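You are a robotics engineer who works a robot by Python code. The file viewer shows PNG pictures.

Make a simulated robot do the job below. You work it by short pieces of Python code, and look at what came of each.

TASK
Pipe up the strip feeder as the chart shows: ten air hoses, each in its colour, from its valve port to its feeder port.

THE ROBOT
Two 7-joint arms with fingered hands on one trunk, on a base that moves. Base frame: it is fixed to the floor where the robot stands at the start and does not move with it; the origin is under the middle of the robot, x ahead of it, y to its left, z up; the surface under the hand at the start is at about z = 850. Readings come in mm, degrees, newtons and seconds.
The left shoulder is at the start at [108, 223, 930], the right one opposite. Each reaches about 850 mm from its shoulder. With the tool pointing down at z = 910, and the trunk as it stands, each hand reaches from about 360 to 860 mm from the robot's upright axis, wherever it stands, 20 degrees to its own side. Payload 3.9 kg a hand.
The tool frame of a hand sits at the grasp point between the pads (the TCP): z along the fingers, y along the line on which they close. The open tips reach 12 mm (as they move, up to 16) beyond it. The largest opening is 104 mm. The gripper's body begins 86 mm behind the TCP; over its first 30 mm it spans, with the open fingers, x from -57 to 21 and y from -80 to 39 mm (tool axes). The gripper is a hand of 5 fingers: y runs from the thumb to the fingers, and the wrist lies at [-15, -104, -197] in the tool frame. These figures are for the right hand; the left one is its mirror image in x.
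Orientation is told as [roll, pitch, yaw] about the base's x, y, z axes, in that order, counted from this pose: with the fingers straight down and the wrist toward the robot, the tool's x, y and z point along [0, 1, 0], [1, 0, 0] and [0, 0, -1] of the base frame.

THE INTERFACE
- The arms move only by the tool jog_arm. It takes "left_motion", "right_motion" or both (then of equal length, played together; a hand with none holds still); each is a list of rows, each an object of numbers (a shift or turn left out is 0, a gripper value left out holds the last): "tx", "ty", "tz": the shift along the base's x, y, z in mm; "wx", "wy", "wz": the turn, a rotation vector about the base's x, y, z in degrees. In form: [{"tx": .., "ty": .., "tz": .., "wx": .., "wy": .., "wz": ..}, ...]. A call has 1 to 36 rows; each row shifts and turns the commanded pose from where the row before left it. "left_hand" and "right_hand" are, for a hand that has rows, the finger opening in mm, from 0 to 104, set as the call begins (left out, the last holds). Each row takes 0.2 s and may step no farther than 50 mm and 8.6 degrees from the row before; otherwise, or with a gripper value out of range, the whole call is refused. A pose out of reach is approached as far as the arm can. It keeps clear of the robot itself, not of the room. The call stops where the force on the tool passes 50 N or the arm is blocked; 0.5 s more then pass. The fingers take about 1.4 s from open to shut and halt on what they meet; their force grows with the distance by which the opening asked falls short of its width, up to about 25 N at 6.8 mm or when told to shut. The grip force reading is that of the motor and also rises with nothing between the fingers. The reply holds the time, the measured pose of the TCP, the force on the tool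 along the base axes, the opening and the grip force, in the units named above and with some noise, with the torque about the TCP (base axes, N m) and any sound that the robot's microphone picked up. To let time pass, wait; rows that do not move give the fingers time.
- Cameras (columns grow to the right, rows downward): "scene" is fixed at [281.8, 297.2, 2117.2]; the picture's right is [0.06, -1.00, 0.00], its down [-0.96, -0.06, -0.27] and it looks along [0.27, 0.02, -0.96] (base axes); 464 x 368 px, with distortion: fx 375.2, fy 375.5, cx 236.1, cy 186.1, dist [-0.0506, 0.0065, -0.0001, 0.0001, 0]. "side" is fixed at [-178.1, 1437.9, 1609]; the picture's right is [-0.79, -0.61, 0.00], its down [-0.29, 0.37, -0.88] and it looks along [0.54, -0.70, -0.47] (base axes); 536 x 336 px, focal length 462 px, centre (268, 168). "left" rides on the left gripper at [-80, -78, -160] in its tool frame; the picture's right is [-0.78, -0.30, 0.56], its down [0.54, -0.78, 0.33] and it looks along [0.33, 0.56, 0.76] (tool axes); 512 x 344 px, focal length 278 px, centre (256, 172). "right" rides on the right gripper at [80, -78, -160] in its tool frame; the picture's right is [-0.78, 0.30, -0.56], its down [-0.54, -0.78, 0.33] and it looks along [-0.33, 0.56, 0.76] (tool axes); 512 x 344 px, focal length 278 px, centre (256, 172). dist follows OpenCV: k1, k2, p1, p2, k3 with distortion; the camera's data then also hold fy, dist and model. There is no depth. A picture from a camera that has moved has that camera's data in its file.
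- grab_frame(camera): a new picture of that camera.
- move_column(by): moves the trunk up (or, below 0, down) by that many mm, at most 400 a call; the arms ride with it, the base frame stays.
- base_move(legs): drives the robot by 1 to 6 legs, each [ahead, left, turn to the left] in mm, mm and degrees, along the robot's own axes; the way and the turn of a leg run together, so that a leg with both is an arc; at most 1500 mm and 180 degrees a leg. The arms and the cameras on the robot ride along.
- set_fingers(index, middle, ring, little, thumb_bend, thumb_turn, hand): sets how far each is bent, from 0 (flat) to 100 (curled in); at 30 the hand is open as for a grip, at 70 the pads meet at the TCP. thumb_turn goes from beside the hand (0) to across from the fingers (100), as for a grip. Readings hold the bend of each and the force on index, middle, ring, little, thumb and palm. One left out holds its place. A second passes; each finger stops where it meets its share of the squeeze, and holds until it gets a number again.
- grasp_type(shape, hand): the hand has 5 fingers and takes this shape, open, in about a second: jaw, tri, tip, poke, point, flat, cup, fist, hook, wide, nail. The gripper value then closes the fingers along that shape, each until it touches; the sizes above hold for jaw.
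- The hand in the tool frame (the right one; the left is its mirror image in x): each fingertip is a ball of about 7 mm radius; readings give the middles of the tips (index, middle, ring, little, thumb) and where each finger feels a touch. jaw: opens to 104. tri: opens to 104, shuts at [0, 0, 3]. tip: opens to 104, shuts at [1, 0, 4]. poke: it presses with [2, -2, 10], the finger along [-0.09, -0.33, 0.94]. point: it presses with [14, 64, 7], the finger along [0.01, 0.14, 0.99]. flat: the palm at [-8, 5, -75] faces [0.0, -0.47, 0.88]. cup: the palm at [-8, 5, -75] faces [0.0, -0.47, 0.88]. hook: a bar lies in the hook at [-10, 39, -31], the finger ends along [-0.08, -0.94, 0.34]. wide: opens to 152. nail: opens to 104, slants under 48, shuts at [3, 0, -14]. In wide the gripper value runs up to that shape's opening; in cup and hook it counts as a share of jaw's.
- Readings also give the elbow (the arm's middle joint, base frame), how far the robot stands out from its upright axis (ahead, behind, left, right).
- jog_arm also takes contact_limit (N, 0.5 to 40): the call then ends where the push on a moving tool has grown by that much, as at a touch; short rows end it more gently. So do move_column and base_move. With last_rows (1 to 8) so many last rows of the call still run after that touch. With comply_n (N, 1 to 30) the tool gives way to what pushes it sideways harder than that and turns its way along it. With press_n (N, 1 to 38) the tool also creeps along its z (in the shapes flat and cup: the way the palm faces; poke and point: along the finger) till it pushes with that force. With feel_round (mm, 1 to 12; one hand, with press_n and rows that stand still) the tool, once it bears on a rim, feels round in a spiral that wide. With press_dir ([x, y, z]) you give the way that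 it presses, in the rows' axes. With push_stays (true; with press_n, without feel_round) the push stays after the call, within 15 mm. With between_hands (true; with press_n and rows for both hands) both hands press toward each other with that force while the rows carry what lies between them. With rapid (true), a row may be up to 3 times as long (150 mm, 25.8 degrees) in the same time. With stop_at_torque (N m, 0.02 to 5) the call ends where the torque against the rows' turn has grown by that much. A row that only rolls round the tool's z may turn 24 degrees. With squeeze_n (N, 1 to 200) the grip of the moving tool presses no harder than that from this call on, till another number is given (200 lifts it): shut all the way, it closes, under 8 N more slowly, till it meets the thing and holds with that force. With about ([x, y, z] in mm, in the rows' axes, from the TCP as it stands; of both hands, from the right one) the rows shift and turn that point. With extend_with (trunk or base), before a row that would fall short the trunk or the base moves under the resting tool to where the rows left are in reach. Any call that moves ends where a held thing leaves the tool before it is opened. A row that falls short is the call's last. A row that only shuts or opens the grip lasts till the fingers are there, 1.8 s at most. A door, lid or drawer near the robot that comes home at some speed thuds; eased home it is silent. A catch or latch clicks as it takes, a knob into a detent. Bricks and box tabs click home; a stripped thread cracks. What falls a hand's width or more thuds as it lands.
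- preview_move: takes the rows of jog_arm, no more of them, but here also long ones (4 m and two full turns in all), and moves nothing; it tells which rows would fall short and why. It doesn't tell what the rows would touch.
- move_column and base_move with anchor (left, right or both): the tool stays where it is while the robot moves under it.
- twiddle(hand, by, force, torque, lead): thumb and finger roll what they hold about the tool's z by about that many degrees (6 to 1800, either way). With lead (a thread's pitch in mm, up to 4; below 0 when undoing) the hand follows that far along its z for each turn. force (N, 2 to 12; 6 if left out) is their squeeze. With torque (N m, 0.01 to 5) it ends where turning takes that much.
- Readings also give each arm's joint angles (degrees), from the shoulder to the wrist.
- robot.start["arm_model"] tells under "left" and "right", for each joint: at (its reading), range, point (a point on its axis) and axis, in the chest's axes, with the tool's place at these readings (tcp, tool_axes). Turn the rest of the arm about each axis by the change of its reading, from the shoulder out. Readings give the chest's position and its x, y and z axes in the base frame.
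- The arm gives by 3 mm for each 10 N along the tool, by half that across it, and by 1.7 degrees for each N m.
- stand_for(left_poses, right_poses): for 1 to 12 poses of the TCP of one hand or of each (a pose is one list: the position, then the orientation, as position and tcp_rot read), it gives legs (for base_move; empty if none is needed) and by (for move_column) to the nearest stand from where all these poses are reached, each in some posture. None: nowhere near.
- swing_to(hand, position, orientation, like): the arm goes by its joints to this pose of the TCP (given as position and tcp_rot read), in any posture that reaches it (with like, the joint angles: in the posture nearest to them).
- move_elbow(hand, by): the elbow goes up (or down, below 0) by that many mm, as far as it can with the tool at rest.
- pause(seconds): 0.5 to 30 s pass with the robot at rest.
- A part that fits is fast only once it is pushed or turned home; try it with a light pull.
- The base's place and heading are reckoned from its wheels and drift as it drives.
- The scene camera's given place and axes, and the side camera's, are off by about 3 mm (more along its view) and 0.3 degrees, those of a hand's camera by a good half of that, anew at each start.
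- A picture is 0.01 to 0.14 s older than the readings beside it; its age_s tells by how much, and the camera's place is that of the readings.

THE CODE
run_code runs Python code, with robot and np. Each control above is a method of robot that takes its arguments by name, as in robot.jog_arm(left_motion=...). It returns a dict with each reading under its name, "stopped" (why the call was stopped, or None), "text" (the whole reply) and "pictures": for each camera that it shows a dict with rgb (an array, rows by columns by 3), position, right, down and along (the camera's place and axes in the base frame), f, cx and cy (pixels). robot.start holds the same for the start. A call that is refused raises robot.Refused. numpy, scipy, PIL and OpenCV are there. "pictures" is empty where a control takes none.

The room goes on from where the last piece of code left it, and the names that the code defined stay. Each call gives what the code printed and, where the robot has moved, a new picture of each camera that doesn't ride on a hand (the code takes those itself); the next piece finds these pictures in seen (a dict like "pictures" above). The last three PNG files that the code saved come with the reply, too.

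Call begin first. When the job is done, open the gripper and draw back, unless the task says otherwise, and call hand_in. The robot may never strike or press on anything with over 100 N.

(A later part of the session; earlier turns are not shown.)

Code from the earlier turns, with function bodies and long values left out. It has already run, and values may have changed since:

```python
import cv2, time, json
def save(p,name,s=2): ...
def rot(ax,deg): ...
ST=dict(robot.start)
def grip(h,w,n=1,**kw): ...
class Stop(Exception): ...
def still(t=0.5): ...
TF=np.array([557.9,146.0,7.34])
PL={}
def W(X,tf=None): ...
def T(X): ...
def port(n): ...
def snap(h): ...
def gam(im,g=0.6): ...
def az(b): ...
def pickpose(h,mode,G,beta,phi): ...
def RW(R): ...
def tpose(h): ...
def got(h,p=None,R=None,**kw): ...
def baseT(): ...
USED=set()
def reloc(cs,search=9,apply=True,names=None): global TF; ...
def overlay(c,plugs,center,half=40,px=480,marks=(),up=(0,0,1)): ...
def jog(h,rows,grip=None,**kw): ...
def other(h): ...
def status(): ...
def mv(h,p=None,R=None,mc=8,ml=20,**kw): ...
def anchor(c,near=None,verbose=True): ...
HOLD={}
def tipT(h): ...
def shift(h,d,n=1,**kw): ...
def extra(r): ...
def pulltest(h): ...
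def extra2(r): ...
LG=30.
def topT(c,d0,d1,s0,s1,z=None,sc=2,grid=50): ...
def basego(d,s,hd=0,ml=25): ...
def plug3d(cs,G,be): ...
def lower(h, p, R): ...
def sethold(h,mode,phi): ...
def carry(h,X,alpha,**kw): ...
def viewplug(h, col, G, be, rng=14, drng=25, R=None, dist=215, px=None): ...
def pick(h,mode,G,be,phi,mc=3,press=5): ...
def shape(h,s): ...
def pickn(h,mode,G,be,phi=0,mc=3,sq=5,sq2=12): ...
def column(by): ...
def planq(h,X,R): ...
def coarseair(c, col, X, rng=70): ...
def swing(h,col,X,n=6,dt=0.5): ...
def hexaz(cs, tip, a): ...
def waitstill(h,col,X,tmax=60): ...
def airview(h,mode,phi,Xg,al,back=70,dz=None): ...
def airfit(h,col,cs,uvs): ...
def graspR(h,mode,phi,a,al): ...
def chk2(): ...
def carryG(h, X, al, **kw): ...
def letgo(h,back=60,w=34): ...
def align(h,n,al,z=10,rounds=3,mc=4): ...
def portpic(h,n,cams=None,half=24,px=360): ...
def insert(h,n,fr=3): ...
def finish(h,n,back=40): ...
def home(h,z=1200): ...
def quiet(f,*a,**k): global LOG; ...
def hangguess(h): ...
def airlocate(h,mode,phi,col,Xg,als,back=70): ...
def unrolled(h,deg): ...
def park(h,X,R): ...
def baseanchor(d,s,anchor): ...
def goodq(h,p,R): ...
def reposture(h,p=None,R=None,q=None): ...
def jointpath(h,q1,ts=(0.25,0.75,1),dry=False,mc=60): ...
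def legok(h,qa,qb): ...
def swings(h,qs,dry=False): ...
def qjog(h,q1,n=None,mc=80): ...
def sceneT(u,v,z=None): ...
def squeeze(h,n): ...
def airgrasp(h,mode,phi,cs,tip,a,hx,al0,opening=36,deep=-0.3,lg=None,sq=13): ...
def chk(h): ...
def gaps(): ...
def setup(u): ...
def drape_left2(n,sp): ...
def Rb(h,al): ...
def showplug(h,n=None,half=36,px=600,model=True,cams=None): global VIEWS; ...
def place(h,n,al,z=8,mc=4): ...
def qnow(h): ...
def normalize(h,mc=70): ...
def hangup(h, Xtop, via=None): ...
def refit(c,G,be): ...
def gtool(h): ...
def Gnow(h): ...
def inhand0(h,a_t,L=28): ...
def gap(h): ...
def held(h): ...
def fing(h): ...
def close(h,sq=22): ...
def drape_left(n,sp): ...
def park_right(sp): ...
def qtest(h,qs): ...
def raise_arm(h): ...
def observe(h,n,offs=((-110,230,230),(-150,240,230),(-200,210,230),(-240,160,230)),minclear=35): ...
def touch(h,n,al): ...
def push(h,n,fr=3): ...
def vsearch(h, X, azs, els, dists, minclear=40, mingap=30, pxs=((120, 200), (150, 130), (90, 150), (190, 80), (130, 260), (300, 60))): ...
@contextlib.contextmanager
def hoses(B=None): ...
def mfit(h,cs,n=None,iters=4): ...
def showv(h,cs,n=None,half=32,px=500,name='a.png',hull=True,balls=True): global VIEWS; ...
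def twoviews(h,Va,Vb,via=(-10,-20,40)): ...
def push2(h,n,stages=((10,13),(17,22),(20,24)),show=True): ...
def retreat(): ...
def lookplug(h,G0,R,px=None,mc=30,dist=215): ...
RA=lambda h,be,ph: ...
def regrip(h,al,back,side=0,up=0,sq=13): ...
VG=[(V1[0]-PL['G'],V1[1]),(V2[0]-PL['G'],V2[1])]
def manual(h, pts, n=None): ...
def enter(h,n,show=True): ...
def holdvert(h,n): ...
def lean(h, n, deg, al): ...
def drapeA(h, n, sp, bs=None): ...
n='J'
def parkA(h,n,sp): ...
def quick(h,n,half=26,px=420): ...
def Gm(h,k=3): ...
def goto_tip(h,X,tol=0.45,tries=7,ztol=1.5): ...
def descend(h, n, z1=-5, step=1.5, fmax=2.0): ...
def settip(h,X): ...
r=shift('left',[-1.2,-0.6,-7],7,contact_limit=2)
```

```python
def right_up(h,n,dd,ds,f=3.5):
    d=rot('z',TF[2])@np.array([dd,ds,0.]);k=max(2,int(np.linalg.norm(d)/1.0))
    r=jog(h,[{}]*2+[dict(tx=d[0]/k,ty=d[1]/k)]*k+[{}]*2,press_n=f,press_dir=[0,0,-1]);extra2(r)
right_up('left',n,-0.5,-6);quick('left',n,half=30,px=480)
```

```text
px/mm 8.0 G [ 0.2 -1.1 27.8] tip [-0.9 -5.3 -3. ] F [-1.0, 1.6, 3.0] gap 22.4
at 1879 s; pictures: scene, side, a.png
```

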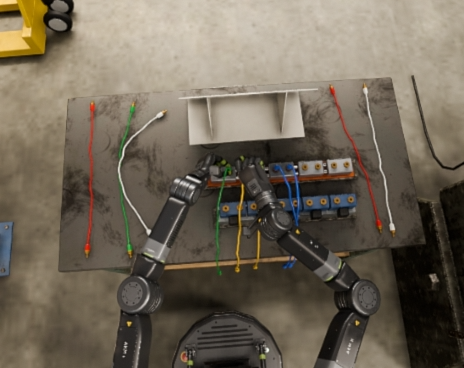

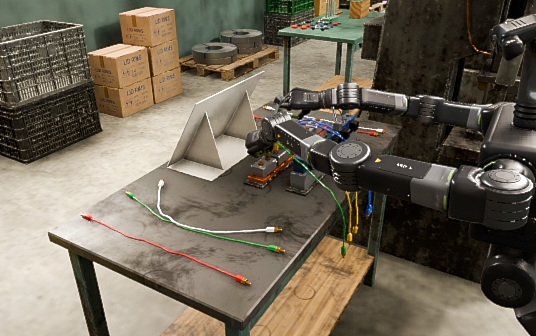

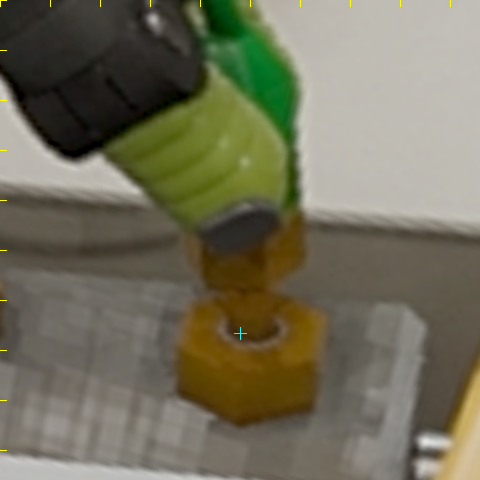

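```python
right_up('left',n,0,-1.2,f=5);holdvert('left',n);print(tipT('left')-PL[n],np.degrees(np.arcsin(HOLD['left'][1][2])))
print(push2('left',n))
```

```text
[ 0.   0.  -3.7] 48.341218347753774
  press 10 [-0.6  0.5 -8.2] [-1.6, 2.5, 8.2] gap 23.7
  >> heard: snap
  press 17 [ -0.6   0.2 -14.1] [0.3, 1.0, 13.0] gap 20.8
  gap 20.8 gf 24.4 ff [26.7, 0.1, 0.0, 0.0, 26.6, 0.0] tips [-1.1, 6.4, 4.1]  [2.2, -14.1, 3.1] G [134.3 176.1 934.5] F [-0.4, 1.9, 13.1]
True
at 1884 s; pictures: scene, side, a.png
```

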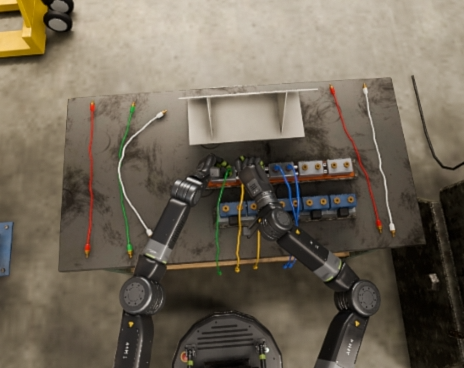

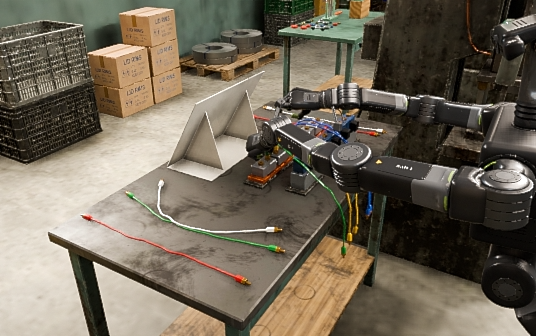

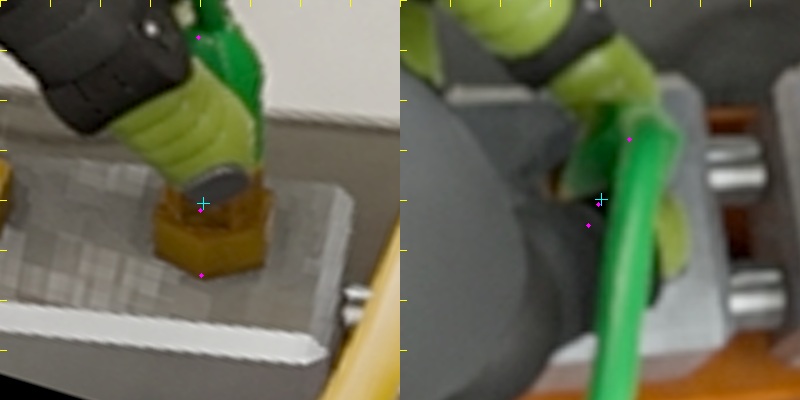

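```python
def finishb(h,n):
    sg=1 if h=='left' else -1
    if not pulltest(h): raise Stop('pull test')
    jog(h,[dict(tz=-1.0)]);grip(h,26,4);USED.add(n)
    p,R=tpose(h);got(h,p+[0,30*sg,14],R,step=10,contact_limit=6)
    if ST['stopped']: print(ST['stopped'])
    mv(h,p+[10,130*sg,30],R,mc=0,step=20);still()
finishb('left',n)
c=anchor(snap('right'));save(gam(overlay(c,[],port(n)+[0,10,20],half=90,px=500)['ov'],0.7),'a.png',1);status();print(USED)
```

```text
pull F -3.3 dz 0.4
  anchor right none
left [148.8 307.7 967.8] elbow [-252.5  522.8 1103.8] hand (69.0, 'feeder', 5) links (202, 'table', 0) q [ 88  12 -72  36  86 -49  44]
right [ 113.4  102.6 1047.9] elbow [-295.2 -146.2 1062.8] hand (81.2, 'plugG', 5) links (130, 'sol', 7) q [ 79  35 -65  89  23 -46  11]
{'E', 'F', 'J', 'H', 'G'}
at 1897 s; pictures: scene, side, a.png
```

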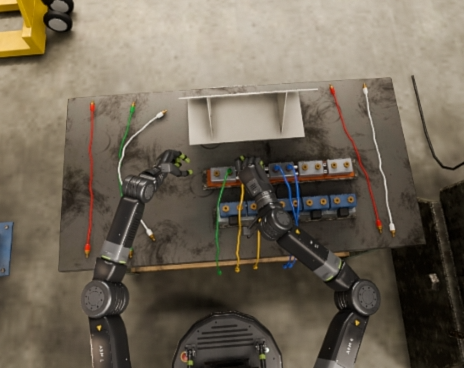

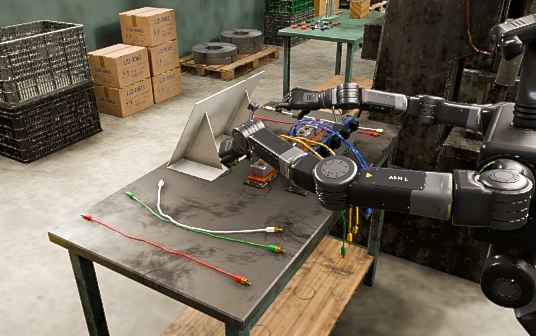

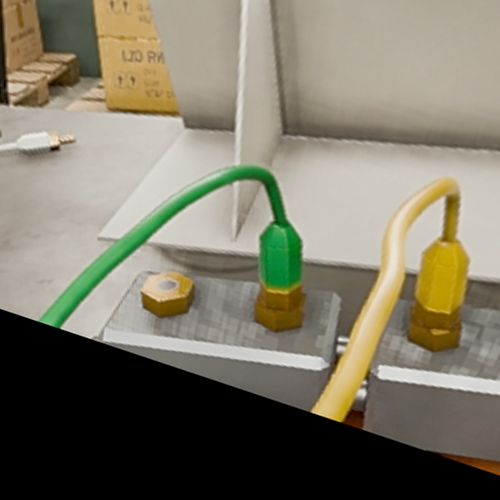

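```python
retreat();basego(-560,680,0);setup(170)
sc=robot.grab_frame(camera='scene')['pictures']['scene'];save(sc['rgb'][85:275,60:210],'c.png',3)
G0=sceneT(129,247);print(G0);R=pickpose('right','a',G0,180,0)[1]
c=lookplug('right',G0,R);status()
```

```text
right t 1906.2 p [378.4, 167.8, 1196.5] rpy [20.1, -9.9, 21.8] F [0.0, -0.4, -0.7] w 35.6 gf 0.1 q [93.6, 60.0, -40.1, 114.0, 92.8, -87.5, 46.3] stop None
   err 5.4 mm 0.3 deg
base [-562.   683.1    0.6] up 172.0
[-87.  531.4 858.5]
left [-131.   883.6 1200.5] elbow [-375.6 1191.7 1171.8] hand (353.0, 'table', 5) links (347, 'pillar', 0) q [107  64 -57 113  98 -79  45]
right [-39.4 559.5 904.4] elbow [-268.6  288.1 1024.8] hand (41.4, 'table', 0) links (142, 'table', 0) q [ 70  34 -54  82  95 -83 -50]
at 1914 s; pictures: scene, side, c.png, a.png
```

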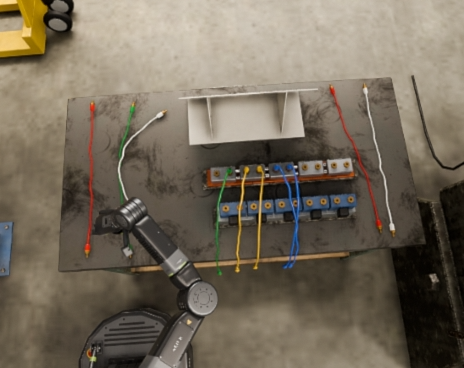

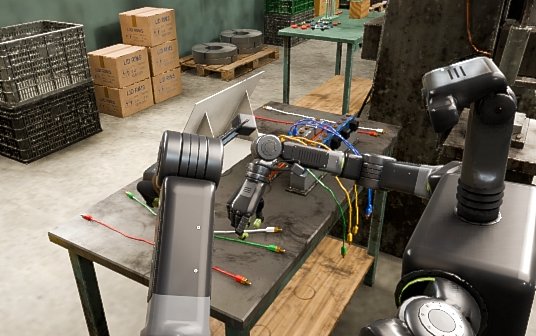

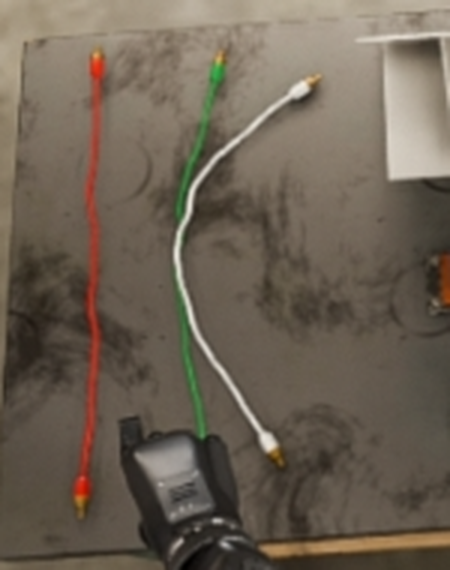

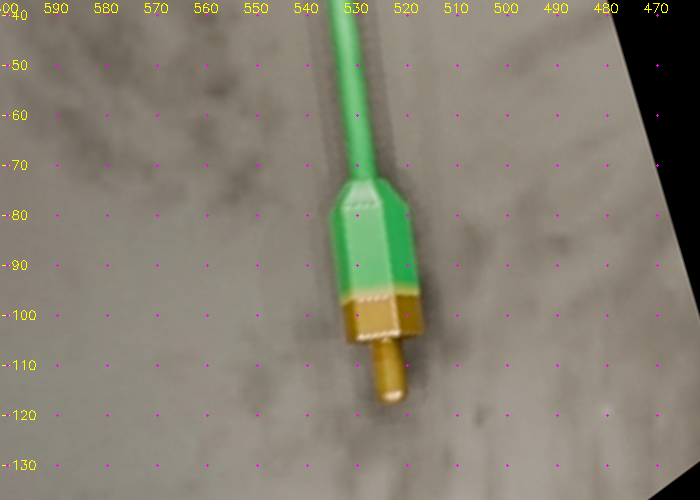

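```python
G,be,ov=refit(c,[-88,526.5],187.5)
ok=quiet(pickn,'right','a',G,be,0);print(ok);print(LOG[-300:])
c=snap('right');save(np.hstack([ov,overlay(c,[],W(Gnow('right')),half=45,px=330)['ov']]),'a.png',1)
if ok:
    for X_,be_,ph in (([-90,560,920],170,10),([-70,620,1020],130,40),([-10,640,1150],95,65),([50,640,1300],70,85),([70,610,1400],62,90)):
        planq('right',X_,RA('right',be_,ph));chk('right')
    still(1);gaps();status()
```

```text
G [-87.  526.6 858.5] beta -173.1
True
] F [0.7, -1.4, 3.6]
  gap 27.3 gf 4.6 ff [4.3, 0.0, 0.1, 0.0, 4.0, 0.0] tips [2.4, 12.3, -14.3]  [3.7, -15.0, -15.3] G [-90.3 524.8 879.7] F [-0.1, 0.2, -0.5]
  gap 24.1 gf 12.5 ff [10.1, 0.1, 0.1, 0.1, 9.9, 0.0] tips [3.8, 9.9, -15.0]  [3.2, -14.2, -14.0] G [-90.7 524.1 879.3] F [-0.2, -0.3, 0.5]

  gaps 42.2 0.2 24.1 12.1
left [-131.6  883.1 1198.9] elbow [-378.6 1191.2 1176.5] hand (351.4, 'table', 5) links (346, 'pillar', 0) q [107  64 -58 113  98 -79  45]
right [  80.8  620.4 1397.4] elbow [-220.4  342.1 1146.8] hand (290.8, 'chart', 1) links (219, 'valve', 0) q [ 95  23 -39  85  43 -59 114]
at 1935 s; pictures: scene, side, a.png
```

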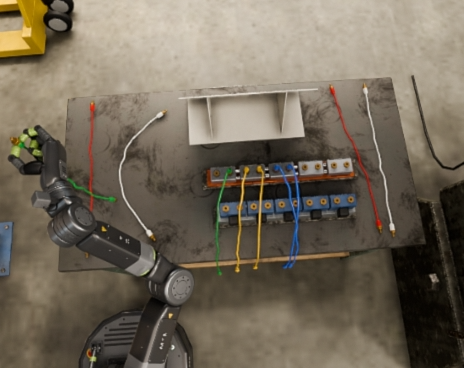

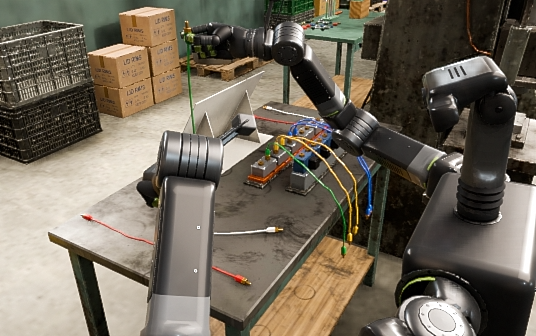

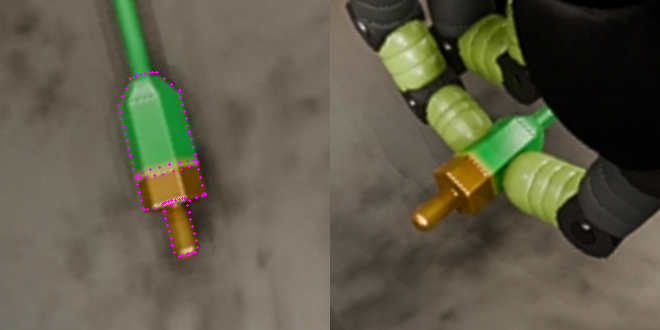

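```python
def handover(h,col,phi,al0=70,deep=-1.5,wait=12):
    # the other hand holds the hose up (mode a); h takes the lower plug in mode b
    o=other(h);sg=1 if h=='left' else -1;b=baseT()
    planq(o,[b[0]+570,b[1]-130*sg,1480],RA(o,58*sg,92));planq(o,[b[0]+520,b[1]-160*sg,1515],RA(o,55*sg,95));chk(o);still(wait)
    Xg=hangguess(o)-[0,0,12]
    cs,tip,a,hx,ims=airlocate(h,'b',phi,col,Xg,(-100*sg,-55*sg))
    return cs,tip,a,hx,ims
cs,tip,a,hx,ims=handover('left','green',38)
save(np.hstack(ims),'b.png',1)
ok,ims=airgrasp('left','b',38,cs,tip,a,hx,-70,deep=-1.8)
print(ok);c=snap('left');showv('left',[c],None,half=28,px=420)
```

```text
air G [-40.3 532.  992.7] axis [0.02, 0.03, -1.0] tri [0.6, 0.6] hex 40 (2.5)
  al -50 correction [-0.7 -2.6 -0.3]
  gap 12.0 gf 13.1 ff [0.0, 0.0, 0.0, 0.0, 0.0, 0.1] tips [-1.8, 3.4, 3.7]  [1.7, -8.1, 3.7] G [-43.9 530.4 992.1] F [0.2, 0.6, -0.8]
False
at 1986 s; pictures: scene, side, b.png, a.png
```

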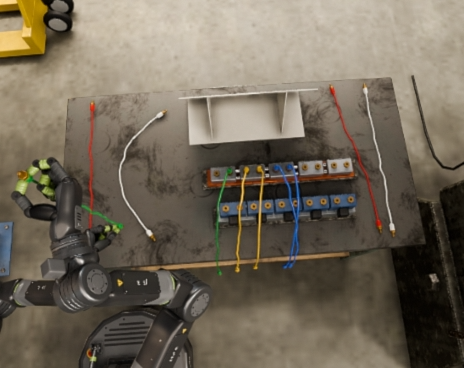

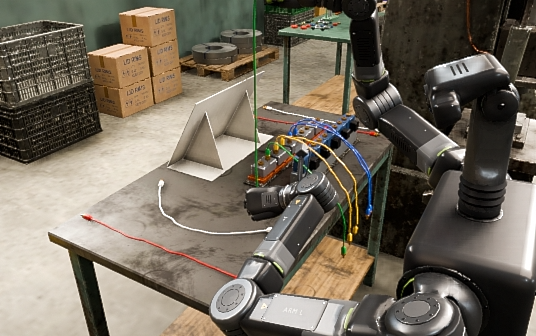

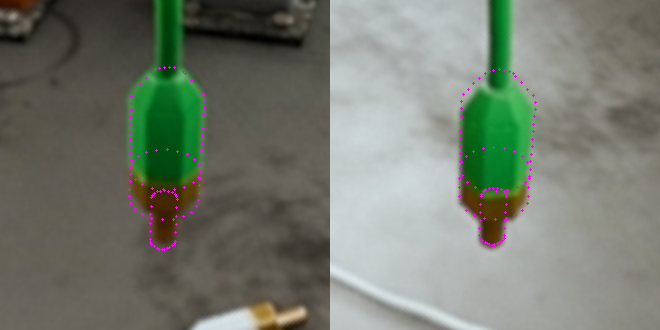

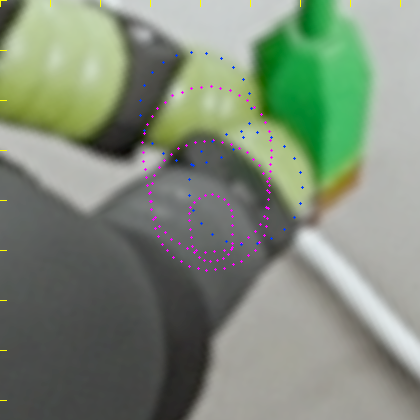

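```python
p,R=tpose('left');mv('left',p-az(-50)*40,R,step=15);grip('left',36,3);still(6)
Xg=T(tip-LG*a)
cs,tip,a,hx,ims=airlocate('left','b',38,'green',Xg,(-100,-55))
ok,ims2=airgrasp('left','b',38,cs,tip,a,hx,-70,deep=-0.3)
save(np.hstack(ims+ims2[:1]),'b.png',1)
print(ok);c=snap('left');showv('left',[c],None,half=28,px=420)
```

```text
air G [-40.  530.3 992. ] axis [0.05, 0.01, -1.0] tri [0.2, 0.2] hex 40 (2.6)
  al -50 correction [-0.1 -3.9  0.3]
  gap 22.5 gf 12.8 ff [12.9, 0.0, 0.1, 0.0, 12.8, 0.0] tips [-0.4, 8.6, 4.4]  [-0.6, -13.8, 2.7] G [-41.7 526.1 992.3] F [-0.1, -0.9, -0.1]
True
at 2018 s; pictures: scene, side, b.png, a.png
```

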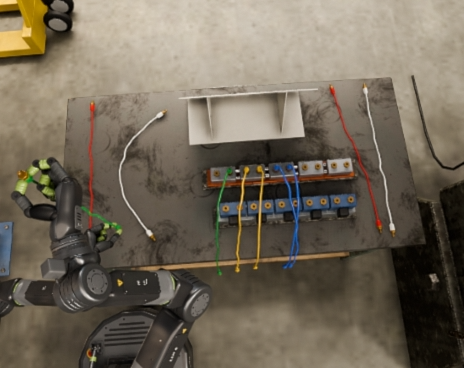

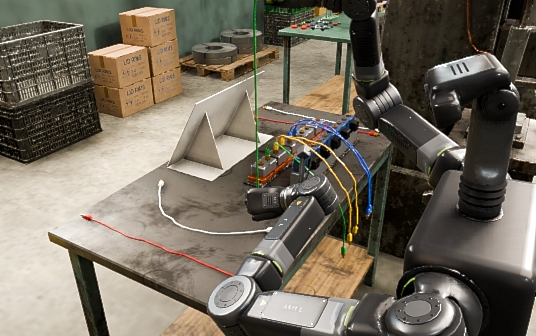

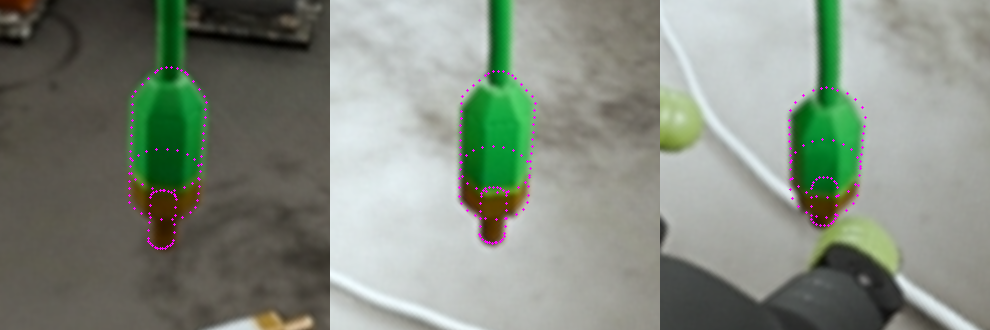

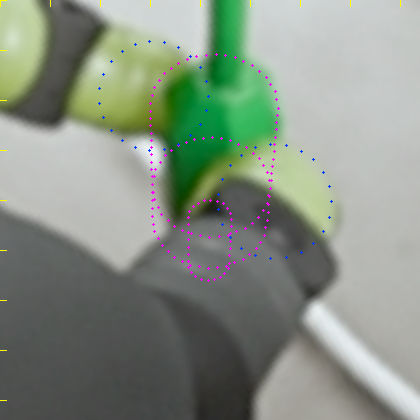

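```python
n='K';sp=290;drapeA('left',n,sp);parkA('left',n,sp)
HOSEBOX={'h1':([-60,-70,851],[150,300,995]),'h2':([-190,-70,700],[-60,340,940])}
def twoviews(h,Va,Vb):
    o=other(h);cur=tpose(o)[0];Vs=[Va,Vb];i=0 if np.linalg.norm(cur-Va[0])<np.linalg.norm(cur-Vb[0]) else 1
    out=[None,None]
    for k in (i,1-i):
        if np.linalg.norm(tpose(o)[0]-Vs[k][0])>8:
            with hoses(): mv(o,*Vs[k],step=30,mc=15)
        still();out[k]=snap(o)
    return [anchor(c,verbose=False) for c in out+[snap(h)]]
carry('left',PL[n]+[0,0,22],-88,step=12);chk('left')
Va,Vb=[(PL[n]+v[0],v[1]) for v in VG]
with hoses(): mv('right',*Va,step=30)
still();reloc([snap('right'),snap('left')],search=12)
cs3=twoviews('left',Va,Vb);reloc(cs3);cs3=[anchor(c) for c in cs3];showv('left',cs3,n,hull=False,balls=False,half=36);gaps();status()
```

```text
left t 2023.9 p [524.7, 846.4, 1112.0] rpy [-51.9, -0.4, 9.2] F [0.5, 0.5, -0.1] w 7.1 gf 13.5 q [83.2, 30.9, -56.9, 88.0, 70.8, -56.3, 72.2] stop None
   err 4.8 mm 0.4 deg
base [-605.3  286.4   -0.3] up 176.0
  gap 22.1 gf 12.6 ff [11.6, 0.0, 0.1, 0.0, 11.7, 0.0] tips [-7.8, 7.7, 4.6]  [1.2, -12.4, 2.9] G [ 135.9  220.8 1006.5] F [0.3, -0.5, -0.4]
Traceback (most recent call last):
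  File "code205", line 13, in drapeA
    ro([-260,(s+sp)/2,1200],110,30);ro([-290,sp,1040],135,5);ro([-265,sp+15*sg,930],145,-5);gaps()
                                                             ~~^^^^^^^^^^^^^^^^^^^^^^^^^^^^
  File "code205", line 4, in ro
    def ro(X,be,ph): planq(o,X,RA(o,be*sg,ph));chk2()
                                               ~~~~^^
  File "code84", line 3, in chk2
    chk('left');chk('right')
    ~~~^^^^^^^^
  File "code121", line 3, in chk
    if not held(h): fing(h);raise Stop('plug lost')
                            ^^^^^^^^^^^^^^^^^^^^^^^
Stop: plug lost
at 2039 s; pictures: scene, side
```

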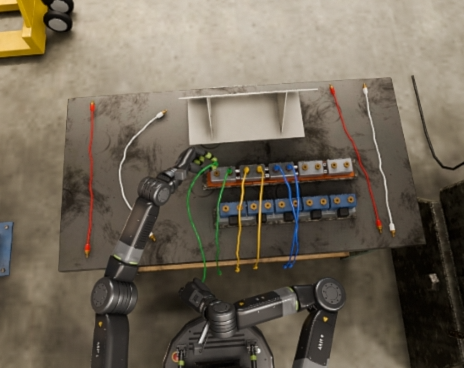

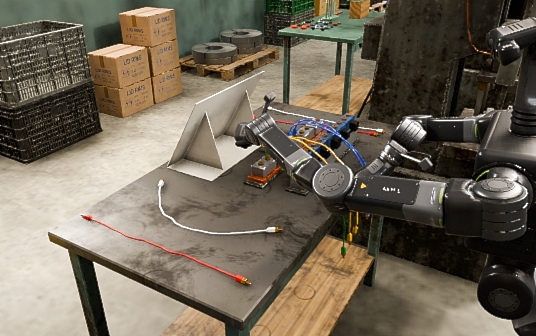

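```python
c=snap('left');showv('left',[c],None,half=36,px=500);save(gam(np.hstack([c['rgb'],snap('right')['rgb']])),'b.png',1.3)
```

```text
at 2040 s; pictures: a.png, b.png
```

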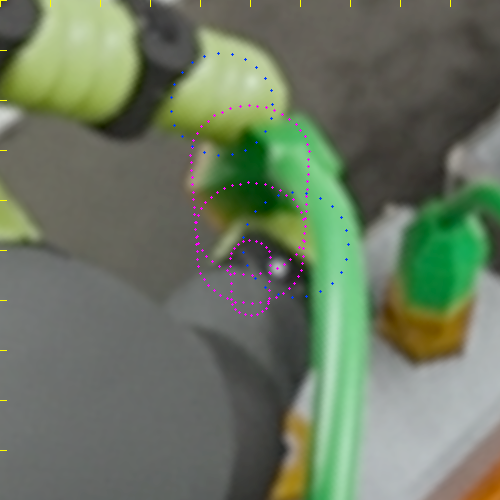

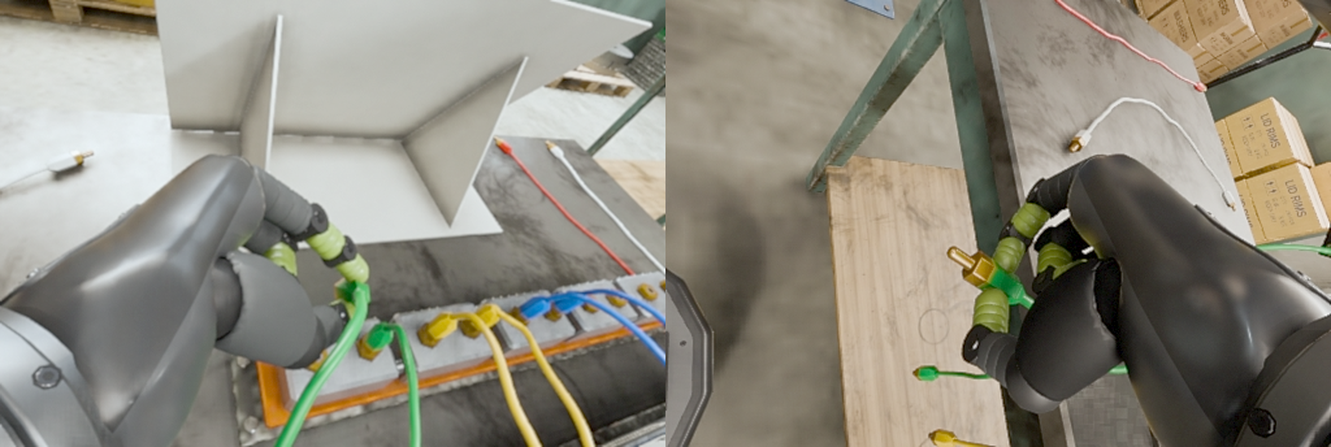

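```python
s=PL[n][1]
for X_,be_,ph in (([-280,270,1060],130,10),([-250,240,1210],110,30),([-180,212,1350],90,50)):
    planq('right',X_,RA('right',be_,ph));chk('right')
fing('left')
carryG('left',[80,s+30,1090],-88,step=20);planq('right',[-110,s-40,1460],RA('right',70,80));chk('right')
b=baseT();carryG('left',[b[0]+610,b[1]+10,1110],-88,step=25);planq('right',[b[0]+500,b[1]-140,1510],RA('right',58,95));chk('right');fing('left')
basego(-540,660,0);b=baseT()
planq('right',[b[0]+520,b[1]-160,1515],RA('right',55,95));chk('right')
carryG('left',[b[0]+520,b[1]-150,1000],-70,step=20);fing('left')
grip('left',36,4);p,R=tpose('left');mv('left',p-az(-70)*50,R,step=15);still(8);status()
```

```text
right t 2042.5 p [252.6, 382.5, 1043.6] rpy [10.2, 0.2, 47.1] F [-0.2, -0.2, -1.5] w 8.6 gf 12.5 q [82.4, 30.3, -51.7, 132.8, 76.8, -93.2, 57.8] stop None
   err 5.3 mm 0.3 deg
  gap 24.6 gf 12.9 ff [11.3, 0.0, 0.0, 0.1, 11.5, 0.0] tips [-10.3, 7.0, 3.5]  [5.1, -12.0, 1.3] G [ 135.2  221.5 1007.7] F [-0.7, 0.4, -0.3]
  gap 23.9 gf 13.9 ff [11.8, 0.0, 0.0, 0.0, 11.9, 0.0] tips [-5.7, 7.2, 4.4]  [9.2, -11.4, 2.3] G [   3.6  298.2 1106.1] F [-0.3, -0.6, -0.9]
base [-542.   662.6    0.6] up 176.0
left t 2059.5 p [481.7, 675.6, 1013.9] rpy [-52.2, 0.1, 24.7] F [-0.6, 0.4, 0.4] w 0.0 gf 8.0 q [73.2, 13.6, -68.4, 105.2, 24.7, -73.0, 119.0] stop stopped in row 11 (left hand): the held thing left the tool; the commanded pose is now the measured one
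   err 25.3 mm 2.4 deg
Traceback (most recent call last):
  File "code64", line 5, in carry
    p,R=inspose(*HOLD[h],X,alpha);return mv(h,p,R,**kw)
                                         ~~^^^^^^^^^^^^
  File "code50", line 25, in mv
    r=got(h,p,R,**kw);lk=linkclear(h,ST[h+'_joint angles'])
  File "code37", line 19, in got
    def got(h,p=None,R=None,**kw): return go(h,None if p is None else W(p),None if R is None else RW(R),**kw)
                                          ~~^^^^^^^^^^^^^^^^^^^^^^^^^^^^^^^^^^^^^^^^^^^^^^^^^^^^^^^^^^^^^^^^^
  File "code28", line 9, in go
    if r['stopped'] and not kw.get('contact_limit'): raise Stop(r['stopped'])
                                                     ^^^^^^^^^^^^^^^^^^^^^^^^
Stop: stopped in row 11 (left hand): the held thing left the tool; the commanded pose is now the measured one
at 2060 s; pictures: scene, side
```

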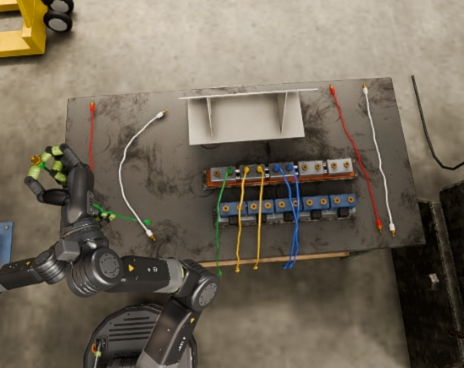

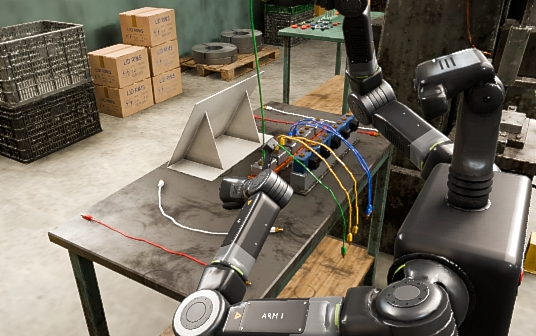

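```python
chk('right');grip('left',36,4);p,R=tpose('left');mv('left',p-az(-70)*60,R,step=15);still(15)
Xg=hangguess('right')-[0,0,8]
cs,tip,a,hx,ims=airlocate('left','b',43,'green',Xg,(-100,-55))
ok,ims2=airgrasp('left','b',43,cs,tip,a,hx,-75,deep=0,lg=28.5)
save(np.hstack(ims+ims2[:1]),'b.png',1)
print(ok);c=snap('left');showv('left',[c],None,half=28,px=420)
```

```text
air G [-17.2 506.4 988.6] axis [-0.02, 0.01, -1.0] tri [0.0, 0.0] hex 34 (2.9)
  al -56 correction [ 0.3 -0.3  0.1]
  gap 23.4 gf 12.8 ff [13.4, 0.1, 0.1, 0.1, 13.3, 0.1] tips [-3.0, 9.7, 5.1]  [-6.2, -13.3, 2.5] G [-16.7 502.7 990.2] F [-1.3, 0.0, 0.3]
True
at 2118 s; pictures: scene, side, b.png, a.png
```

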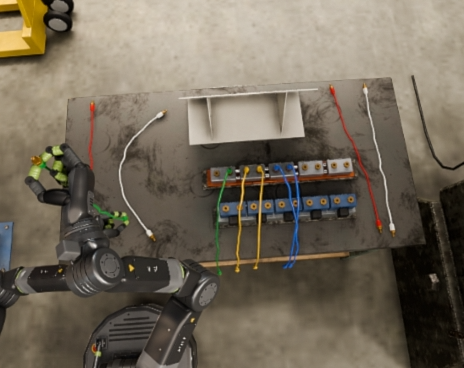

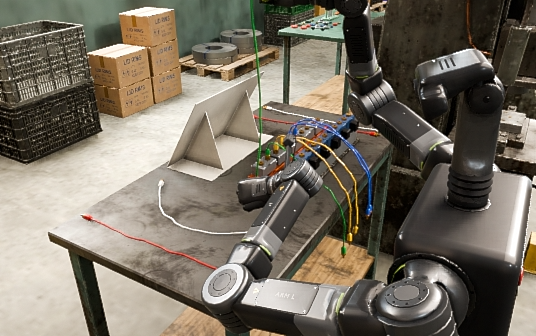

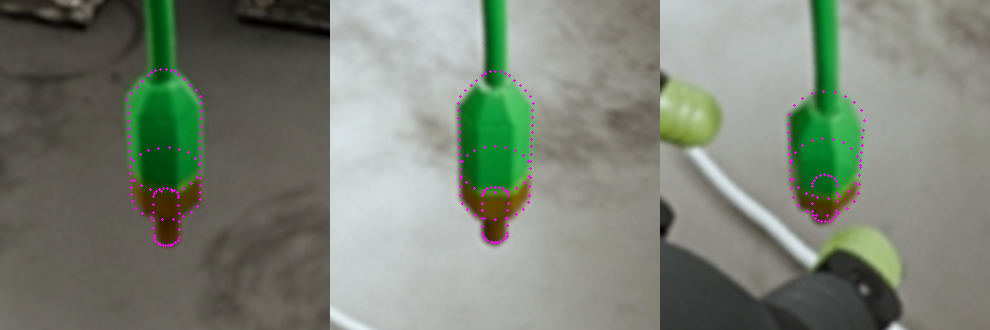

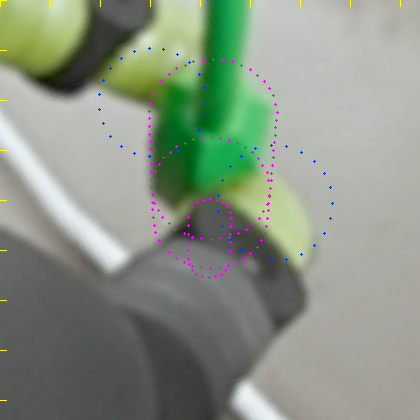

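```python
for i in range(3): still(0.6);fing('left')
c=snap('left');showv('left',[c],None,half=36,px=500);print(ST.get('left_finger bends'),[k for k in ST if k.startswith('left')])
```

```text
gap 22.9 gf 13.0 ff [14.7, 0.0, 0.0, 0.1, 14.7, 0.1] tips [-1.6, 9.4, 4.5]  [0.1, -13.3, 2.2] G [-18.6 505.1 987.8] F [0.2, -1.2, 0.0]
  gap 23.9 gf 12.9 ff [14.3, 0.0, 0.0, 0.1, 14.2, 0.0] tips [-3.7, 8.9, 3.4]  [-0.2, -14.7, 2.5] G [-19.  504.1 988.9] F [-0.5, 0.7, -0.4]
  gap 22.6 gf 12.6 ff [12.7, 0.0, 0.1, 0.1, 12.7, 0.1] tips [-1.7, 9.1, 4.0]  [-3.7, -13.4, 3.5] G [-17.8 503.7 988.8] F [-0.1, -0.1, -0.8]
None ['left_position', 'left_tcp_rot', 'left_force', 'left_torque', 'left_gripper_width', 'left_gripper_force', 'left_shape', 'left_bend', 'left_finger forces', 'left_fingertips', 'left_joint angles', 'left_elbow', "left joints allow a turn about the tool's z of", 'left_mean force', 'left hand out of reach, approached as far as the arm can', 'left_touch']
at 2121 s; pictures: scene, side, a.png
```

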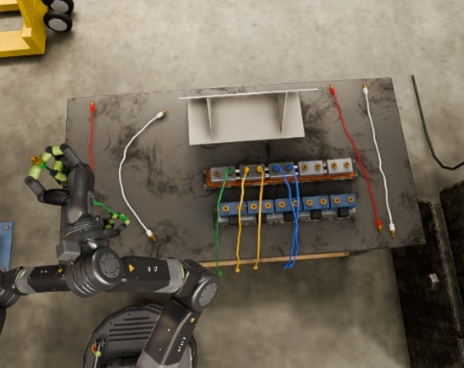

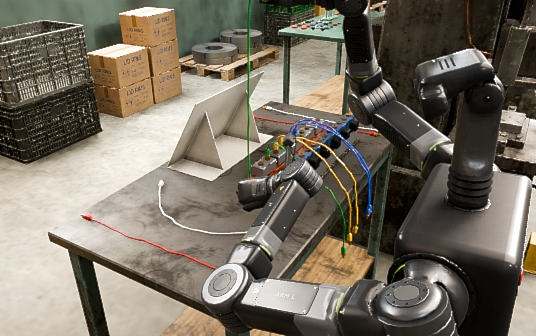

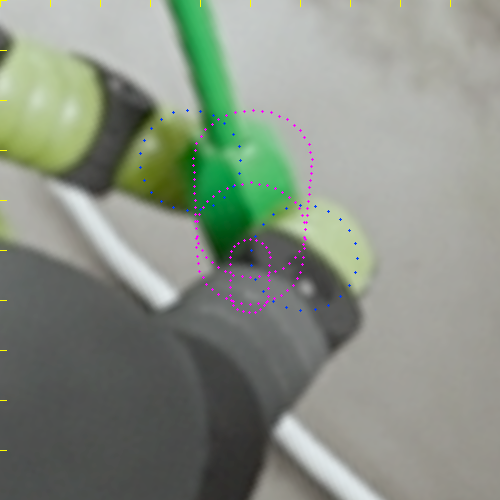

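```python
def watch(h,k=6):
    for i in range(k):
        jog(h,[{}]);f=ST[h+'_fingertips'];print('  ',f[0],f[4],ST[h+'_finger forces'],ST[h+'_touch'],ST[h+'_position'])
watch('left',4);squeeze('left',9);still(1);print('--');watch('left',5);print(ST['right_fingertips'],ST['right_force'])
```

```text
[-1.7, 9.1, 4.0] [-2.8, -13.7, 2.8] [13.3, 0.0, 0.0, 0.1, 13.4, 0.1] [[-1.6, 5.1, 4.6], None, None, None, [-2.5, -9.6, 3.4]] [477.0, 647.4, 989.6]
   [-1.7, 9.1, 4.0] [-2.8, -13.7, 2.8] [13.4, 0.1, 0.1, 0.0, 13.5, 0.0] [[-2.7, 4.9, 3.8], None, None, None, [-1.8, -9.4, 3.2]] [477.0, 647.4, 989.6]
   [-1.7, 9.1, 4.0] [-2.8, -13.7, 2.8] [13.6, 0.0, 0.0, 0.0, 13.5, 0.0] [[-1.6, 5.5, 4.0], None, None, None, [-1.6, -9.1, 3.0]] [477.0, 647.4, 989.6]
   [-1.7, 9.1, 4.0] [-0.5, -13.2, 2.9] [13.7, 0.0, 0.0, 0.1, 13.8, 0.0] [[-1.4, 5.6, 3.9], None, None, None, [-0.9, -8.6, 2.6]] [477.0, 647.4, 989.6]
--
   [-1.3, 9.7, 3.8] [0.1, -13.0, 3.2] [9.1, 0.1, 0.1, 0.0, 9.1, 0.1] [[-1.0, 5.4, 4.0], None, None, None, [0.2, -8.9, 3.2]] [477.0, 647.4, 989.6]
   [-1.3, 9.7, 3.8] [0.1, -13.0, 3.2] [9.1, 0.0, 0.0, 0.0, 9.1, 0.1] [[-1.2, 6.0, 4.8], None, None, None, [0.4, -8.9, 2.2]] [477.0, 647.4, 989.6]
   [-1.3, 9.7, 3.8] [0.1, -13.0, 3.2] [9.1, 0.0, 0.0, 0.1, 9.2, 0.0] [[-0.7, 5.5, 3.7], None, None, None, [-0.4, -9.5, 3.2]] [476.9, 647.4, 989.6]
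   [-1.3, 9.7, 3.8] [0.1, -13.0, 3.2] [9.1, 0.0, 0.1, 0.1, 9.2, 0.0] [[-2.2, 5.3, 4.4], None, None, None, [-0.2, -9.0, 3.0]] [477.0, 647.4, 989.6]
   [-1.3, 9.7, 3.8] [0.1, -13.0, 3.2] [9.2, 0.0, 0.0, 0.0, 9.1, 0.1] [[-0.6, 4.4, 3.7], None, None, None, [-0.1, -8.7, 2.9]] [477.0, 647.4, 989.6]
[[5.3, 8.6, -14.4], [-7.5, -2.2, -57.9], [-24.2, -4.1, -64.6], [-36.9, -5.4, -69.7], [4.1, -14.3, -14.7]] [0.0, 0.4, -0.7]
at 2126 s; pictures: scene, side
```

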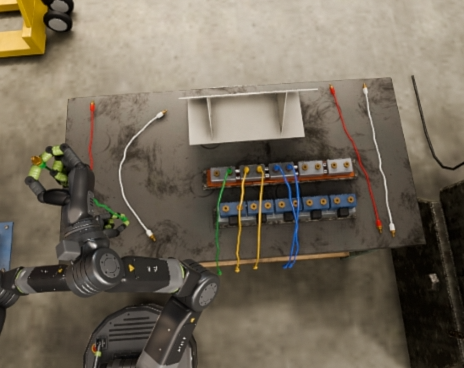

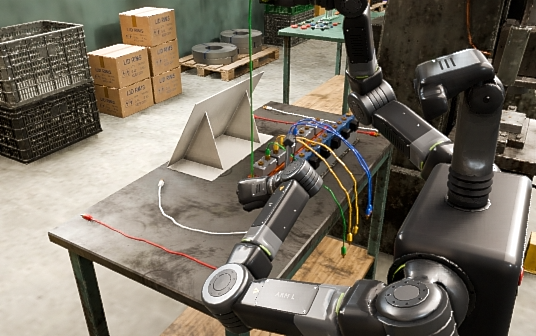

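```python
squeeze('left',11);sethold('left','b',43);c=snap('left');showv('left',[c],None,half=28,px=420);fing('left')
```

```text
gap 22.8 gf 10.9 ff [11.6, 0.0, 0.1, 0.0, 11.7, 0.1] tips [-0.9, 9.1, 4.3]  [-1.0, -13.7, 2.9] G [-18.8 504.7 987.8] F [0.4, -0.2, 0.8]
at 2127 s; pictures: scene, side, a.png
```

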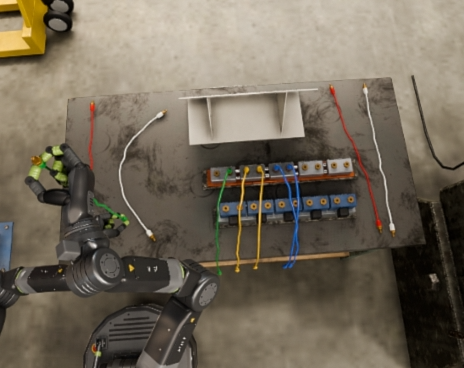

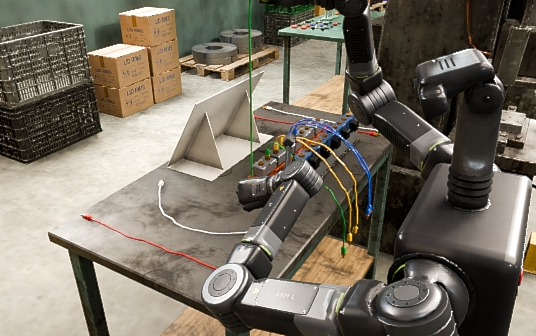

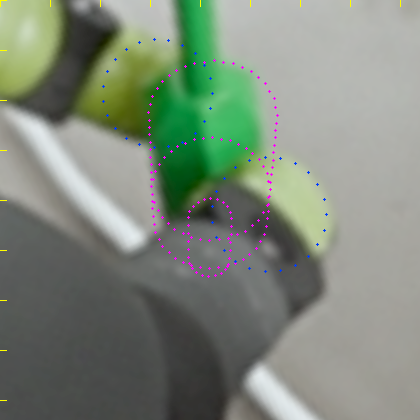

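```python
def shear(h):
    f=np.array(ST[h+'_fingertips']);return np.round(f[0]-f[4],1)
def drapeA(h,n,sp,bs=None):
    o=other(h);sg=1 if h=='left' else -1;s=PL[n][1];b=baseT();al=-88*sg;L=[]
    def ro(X,be,ph): planq(o,X,RA(o,be*sg,ph));L.append(shear(h).tolist());chk2()
    try:
        carryG(h,[b[0]+560,b[1]-90*sg,1050],-80*sg,step=20);chk2()
        ro([b[0]+490,b[1]-130*sg,1510],60,95)
        carryG(h,[b[0]+600,b[1]-20*sg,1090],al,step=20);chk2()
        basego(-590,s+70*sg if bs is None else bs,0);chk2();setup(170);chk2()
        ro([-100,s-20*sg,1440],75,70)
        carryG(h,[110,s+20*sg,1070],al,step=20);chk2()
        ro([-160,s-20*sg,1330],90,50)
        carryG(h,[135,s,1000],al,step=20);chk2()
        ro([-220,s-10*sg,1180],110,30);ro([-250,(s+sp)/2,1030],135,5);ro([-245,sp+10*sg,920],145,-5)
    finally: print(L)
drapeA('left',n,sp);gaps();c=snap('left');showv('left',[c],None,half=36,px=420)
```

```text
base [-594.7  291.5    0.1] up 175.0
[[0.1, 22.8, 1.4], [-1.3, 23.2, 1.1], [-0.8, 24.0, 1.5], [-0.8, 24.0, 1.5], [0.4, 23.4, 1.2], [0.4, 23.4, 1.2]]
  gaps 23.4 11.2 23.9 11.5
at 2147 s; pictures: scene, side, a.png
```

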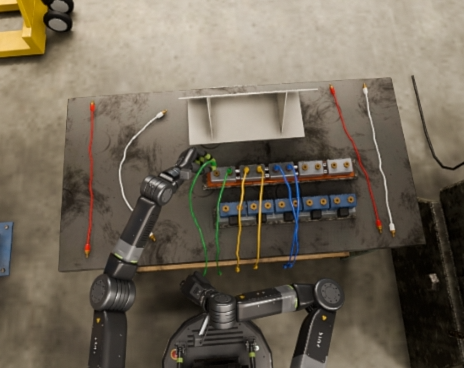

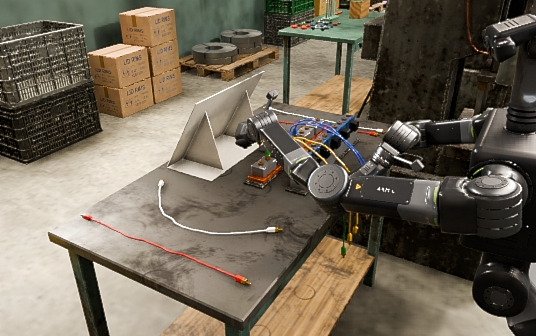

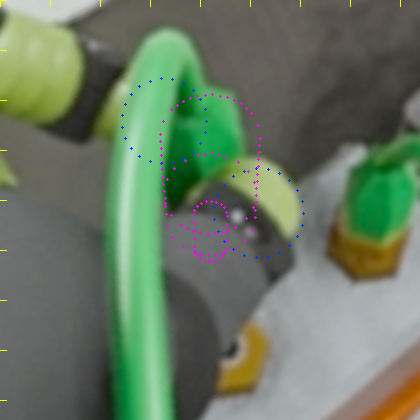

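```python
parkA('left',n,sp)
HOSEBOX={'h1':([-60,-70,851],[150,300,995]),'h2':([-190,-70,700],[-60,340,940])}
def twoviews(h,Va,Vb):
    o=other(h);cur=tpose(o)[0];Vs=[Va,Vb];i=0 if np.linalg.norm(cur-Va[0])<np.linalg.norm(cur-Vb[0]) else 1
    out=[None,None]
    for k in (i,1-i):
        if np.linalg.norm(tpose(o)[0]-Vs[k][0])>8:
            with hoses(): mv(o,*Vs[k],step=30,mc=15)
        still();out[k]=snap(o)
    return [anchor(c,verbose=False) for c in out+[snap(h)]]
carry('left',PL[n]+[0,0,20],-88,step=12);chk('left')
Va,Vb=[(PL[n]+v[0],v[1]) for v in VG]
with hoses(): mv('right',*Va,step=30)
still();reloc([snap('right'),snap('left')],search=12)
cs3=twoviews('left',Va,Vb);reloc(cs3);cs3=[anchor(c) for c in cs3];showv('left',cs3,n,hull=False,balls=False,half=36);gaps();print(shear('left'))
```

```text
gaps 22.9 11.3 51.1 0.0
right t 2162.0 p [652.2, 299.4, 1049.8] rpy [-45.6, -26.1, 56.7] F [-0.8, 0.8, 0.3] w 35.0 gf 0.2 q [73.0, 33.6, -57.1, 91.2, 22.7, -48.7, 5.4] stop None
   err 4.1 mm 0.3 deg
no holes
reloc K shift [-0.03, -0.05, 0.0] max err 0.0 med 0.0
  anchor right none
  anchor right K  [1.71, 0.31, 0.5, -0.04, 0.16, 0.01] rms 0.03
  anchor left none
  gaps 22.9 11.0 51.1 0.0
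[-1.9 22.8  1.5]
at 2167 s; pictures: scene, side, a.png
```

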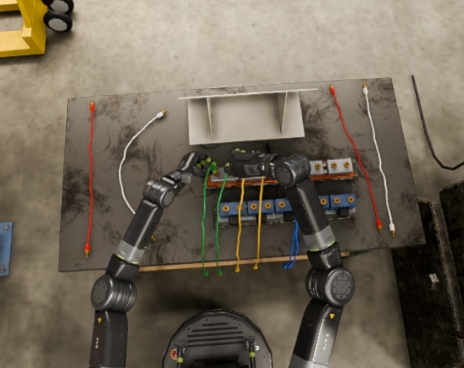

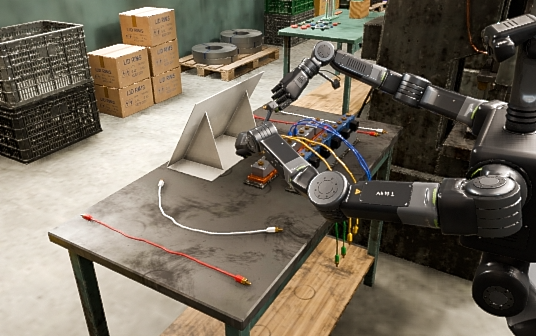

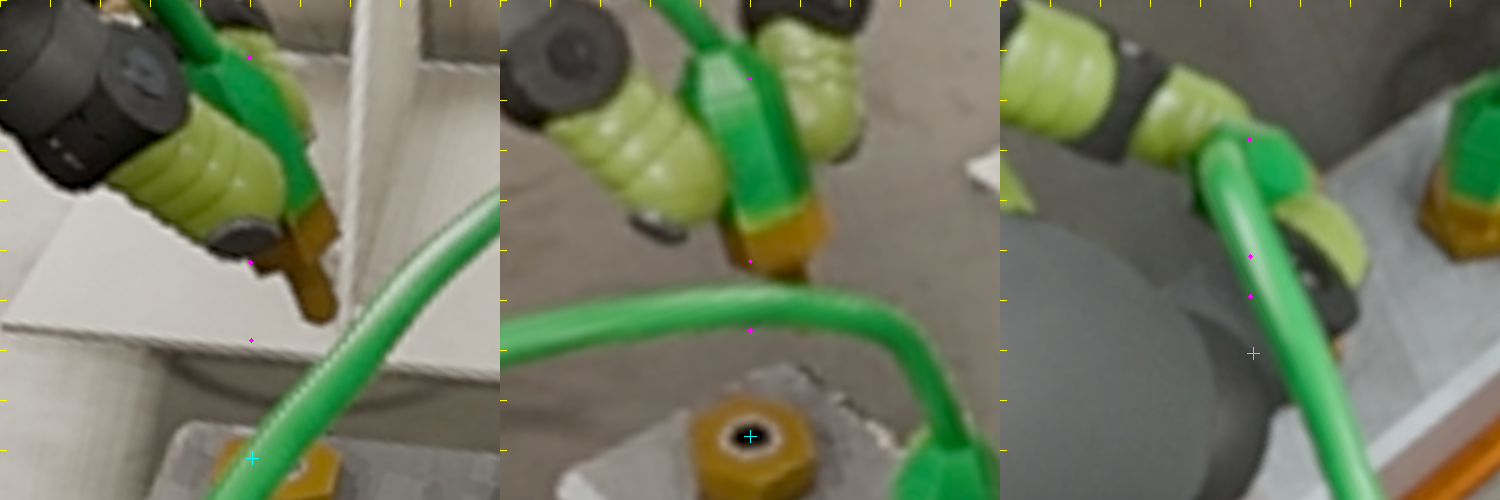

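```python
manual('left',[(0,319,316),(None,226,100),(None,790,272),(None,724,80),(44.6,716,48)],n)
squeeze('left',14)
def twoviews(h,Va,Vb,rl=False):
    o=other(h);cur=tpose(o)[0];Vs=[Va,Vb];i=0 if np.linalg.norm(cur-Va[0])<np.linalg.norm(cur-Vb[0]) else 1
    out=[None,None]
    for k in (i,1-i):
        if np.linalg.norm(tpose(o)[0]-Vs[k][0])>8:
            with hoses(): mv(o,*Vs[k],step=30,mc=15)
        still();out[k]=snap(o)
    out.append(snap(h))
    if rl: reloc(out,search=11)
    return [anchor(c,verbose=rl) for c in out]
reloc([snap('right')],search=11)
def rotview(v,deg,n):
    Rz=rot('z',deg);return (PL[n]+Rz@v[0],Rz@v[1])
Va=rotview(VG[0],14,n);Vb=rotview(VG[1],4,n)
place('left',n,-88,z=12)
cs3=twoviews('left',Va,Vb,rl=True);showv('left',cs3,n,balls=False,half=36);gaps();print(shear('left'))
```

```text
tip [ 3.3 -9.5 24.8] tilt d 4.7 s -20.9 | phi 64.0 L 28.2 off [-0.9  1.1  0.3] res [0.2, -0.8, -0.4, -0.8, 0.5, 0.3, 1.3]
reloc K shift [-2.03, -3.8, 0.0] max err 0.0 med 0.0
Traceback (most recent call last):
  File "code229", line 17, in <module>
    place('left',n,-88,z=12)
    ~~~~~^^^^^^^^^^^^^^^^^^^
  File "code126", line 4, in place
    p,R=inspose(*HOLD[h],PL[n]+[0,0,z],al);mv(h,p,R,step=12,ang=4,mc=mc);center(h,n,z,tol=0.8,tries=3);chk(h);still()
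                                           ~~^^^^^^^^^^^^^^^^^^^^^^^^^^^
  File "code50", line 24, in mv
    if cl[0]<min(mc,clear(h,p0,R0)[0]-0.5) or gap<min(15,handgap(h,p0,R0)-1) or lk[0]<min(ml,linkclear(h,ST[h+'_joint angles'])[0]-1): raise Stop('clearance %s %s %s'%(cl,gap,lk))
                                                                                                                                       ^^^^^^^^^^^^^^^^^^^^^^^^^^^^^^^^^^^^^^^^^^^^
Stop: clearance (28.4, 'plugJ', 5) 7 (138, 'valve', 7)
at 2169 s; pictures: scene, side
```

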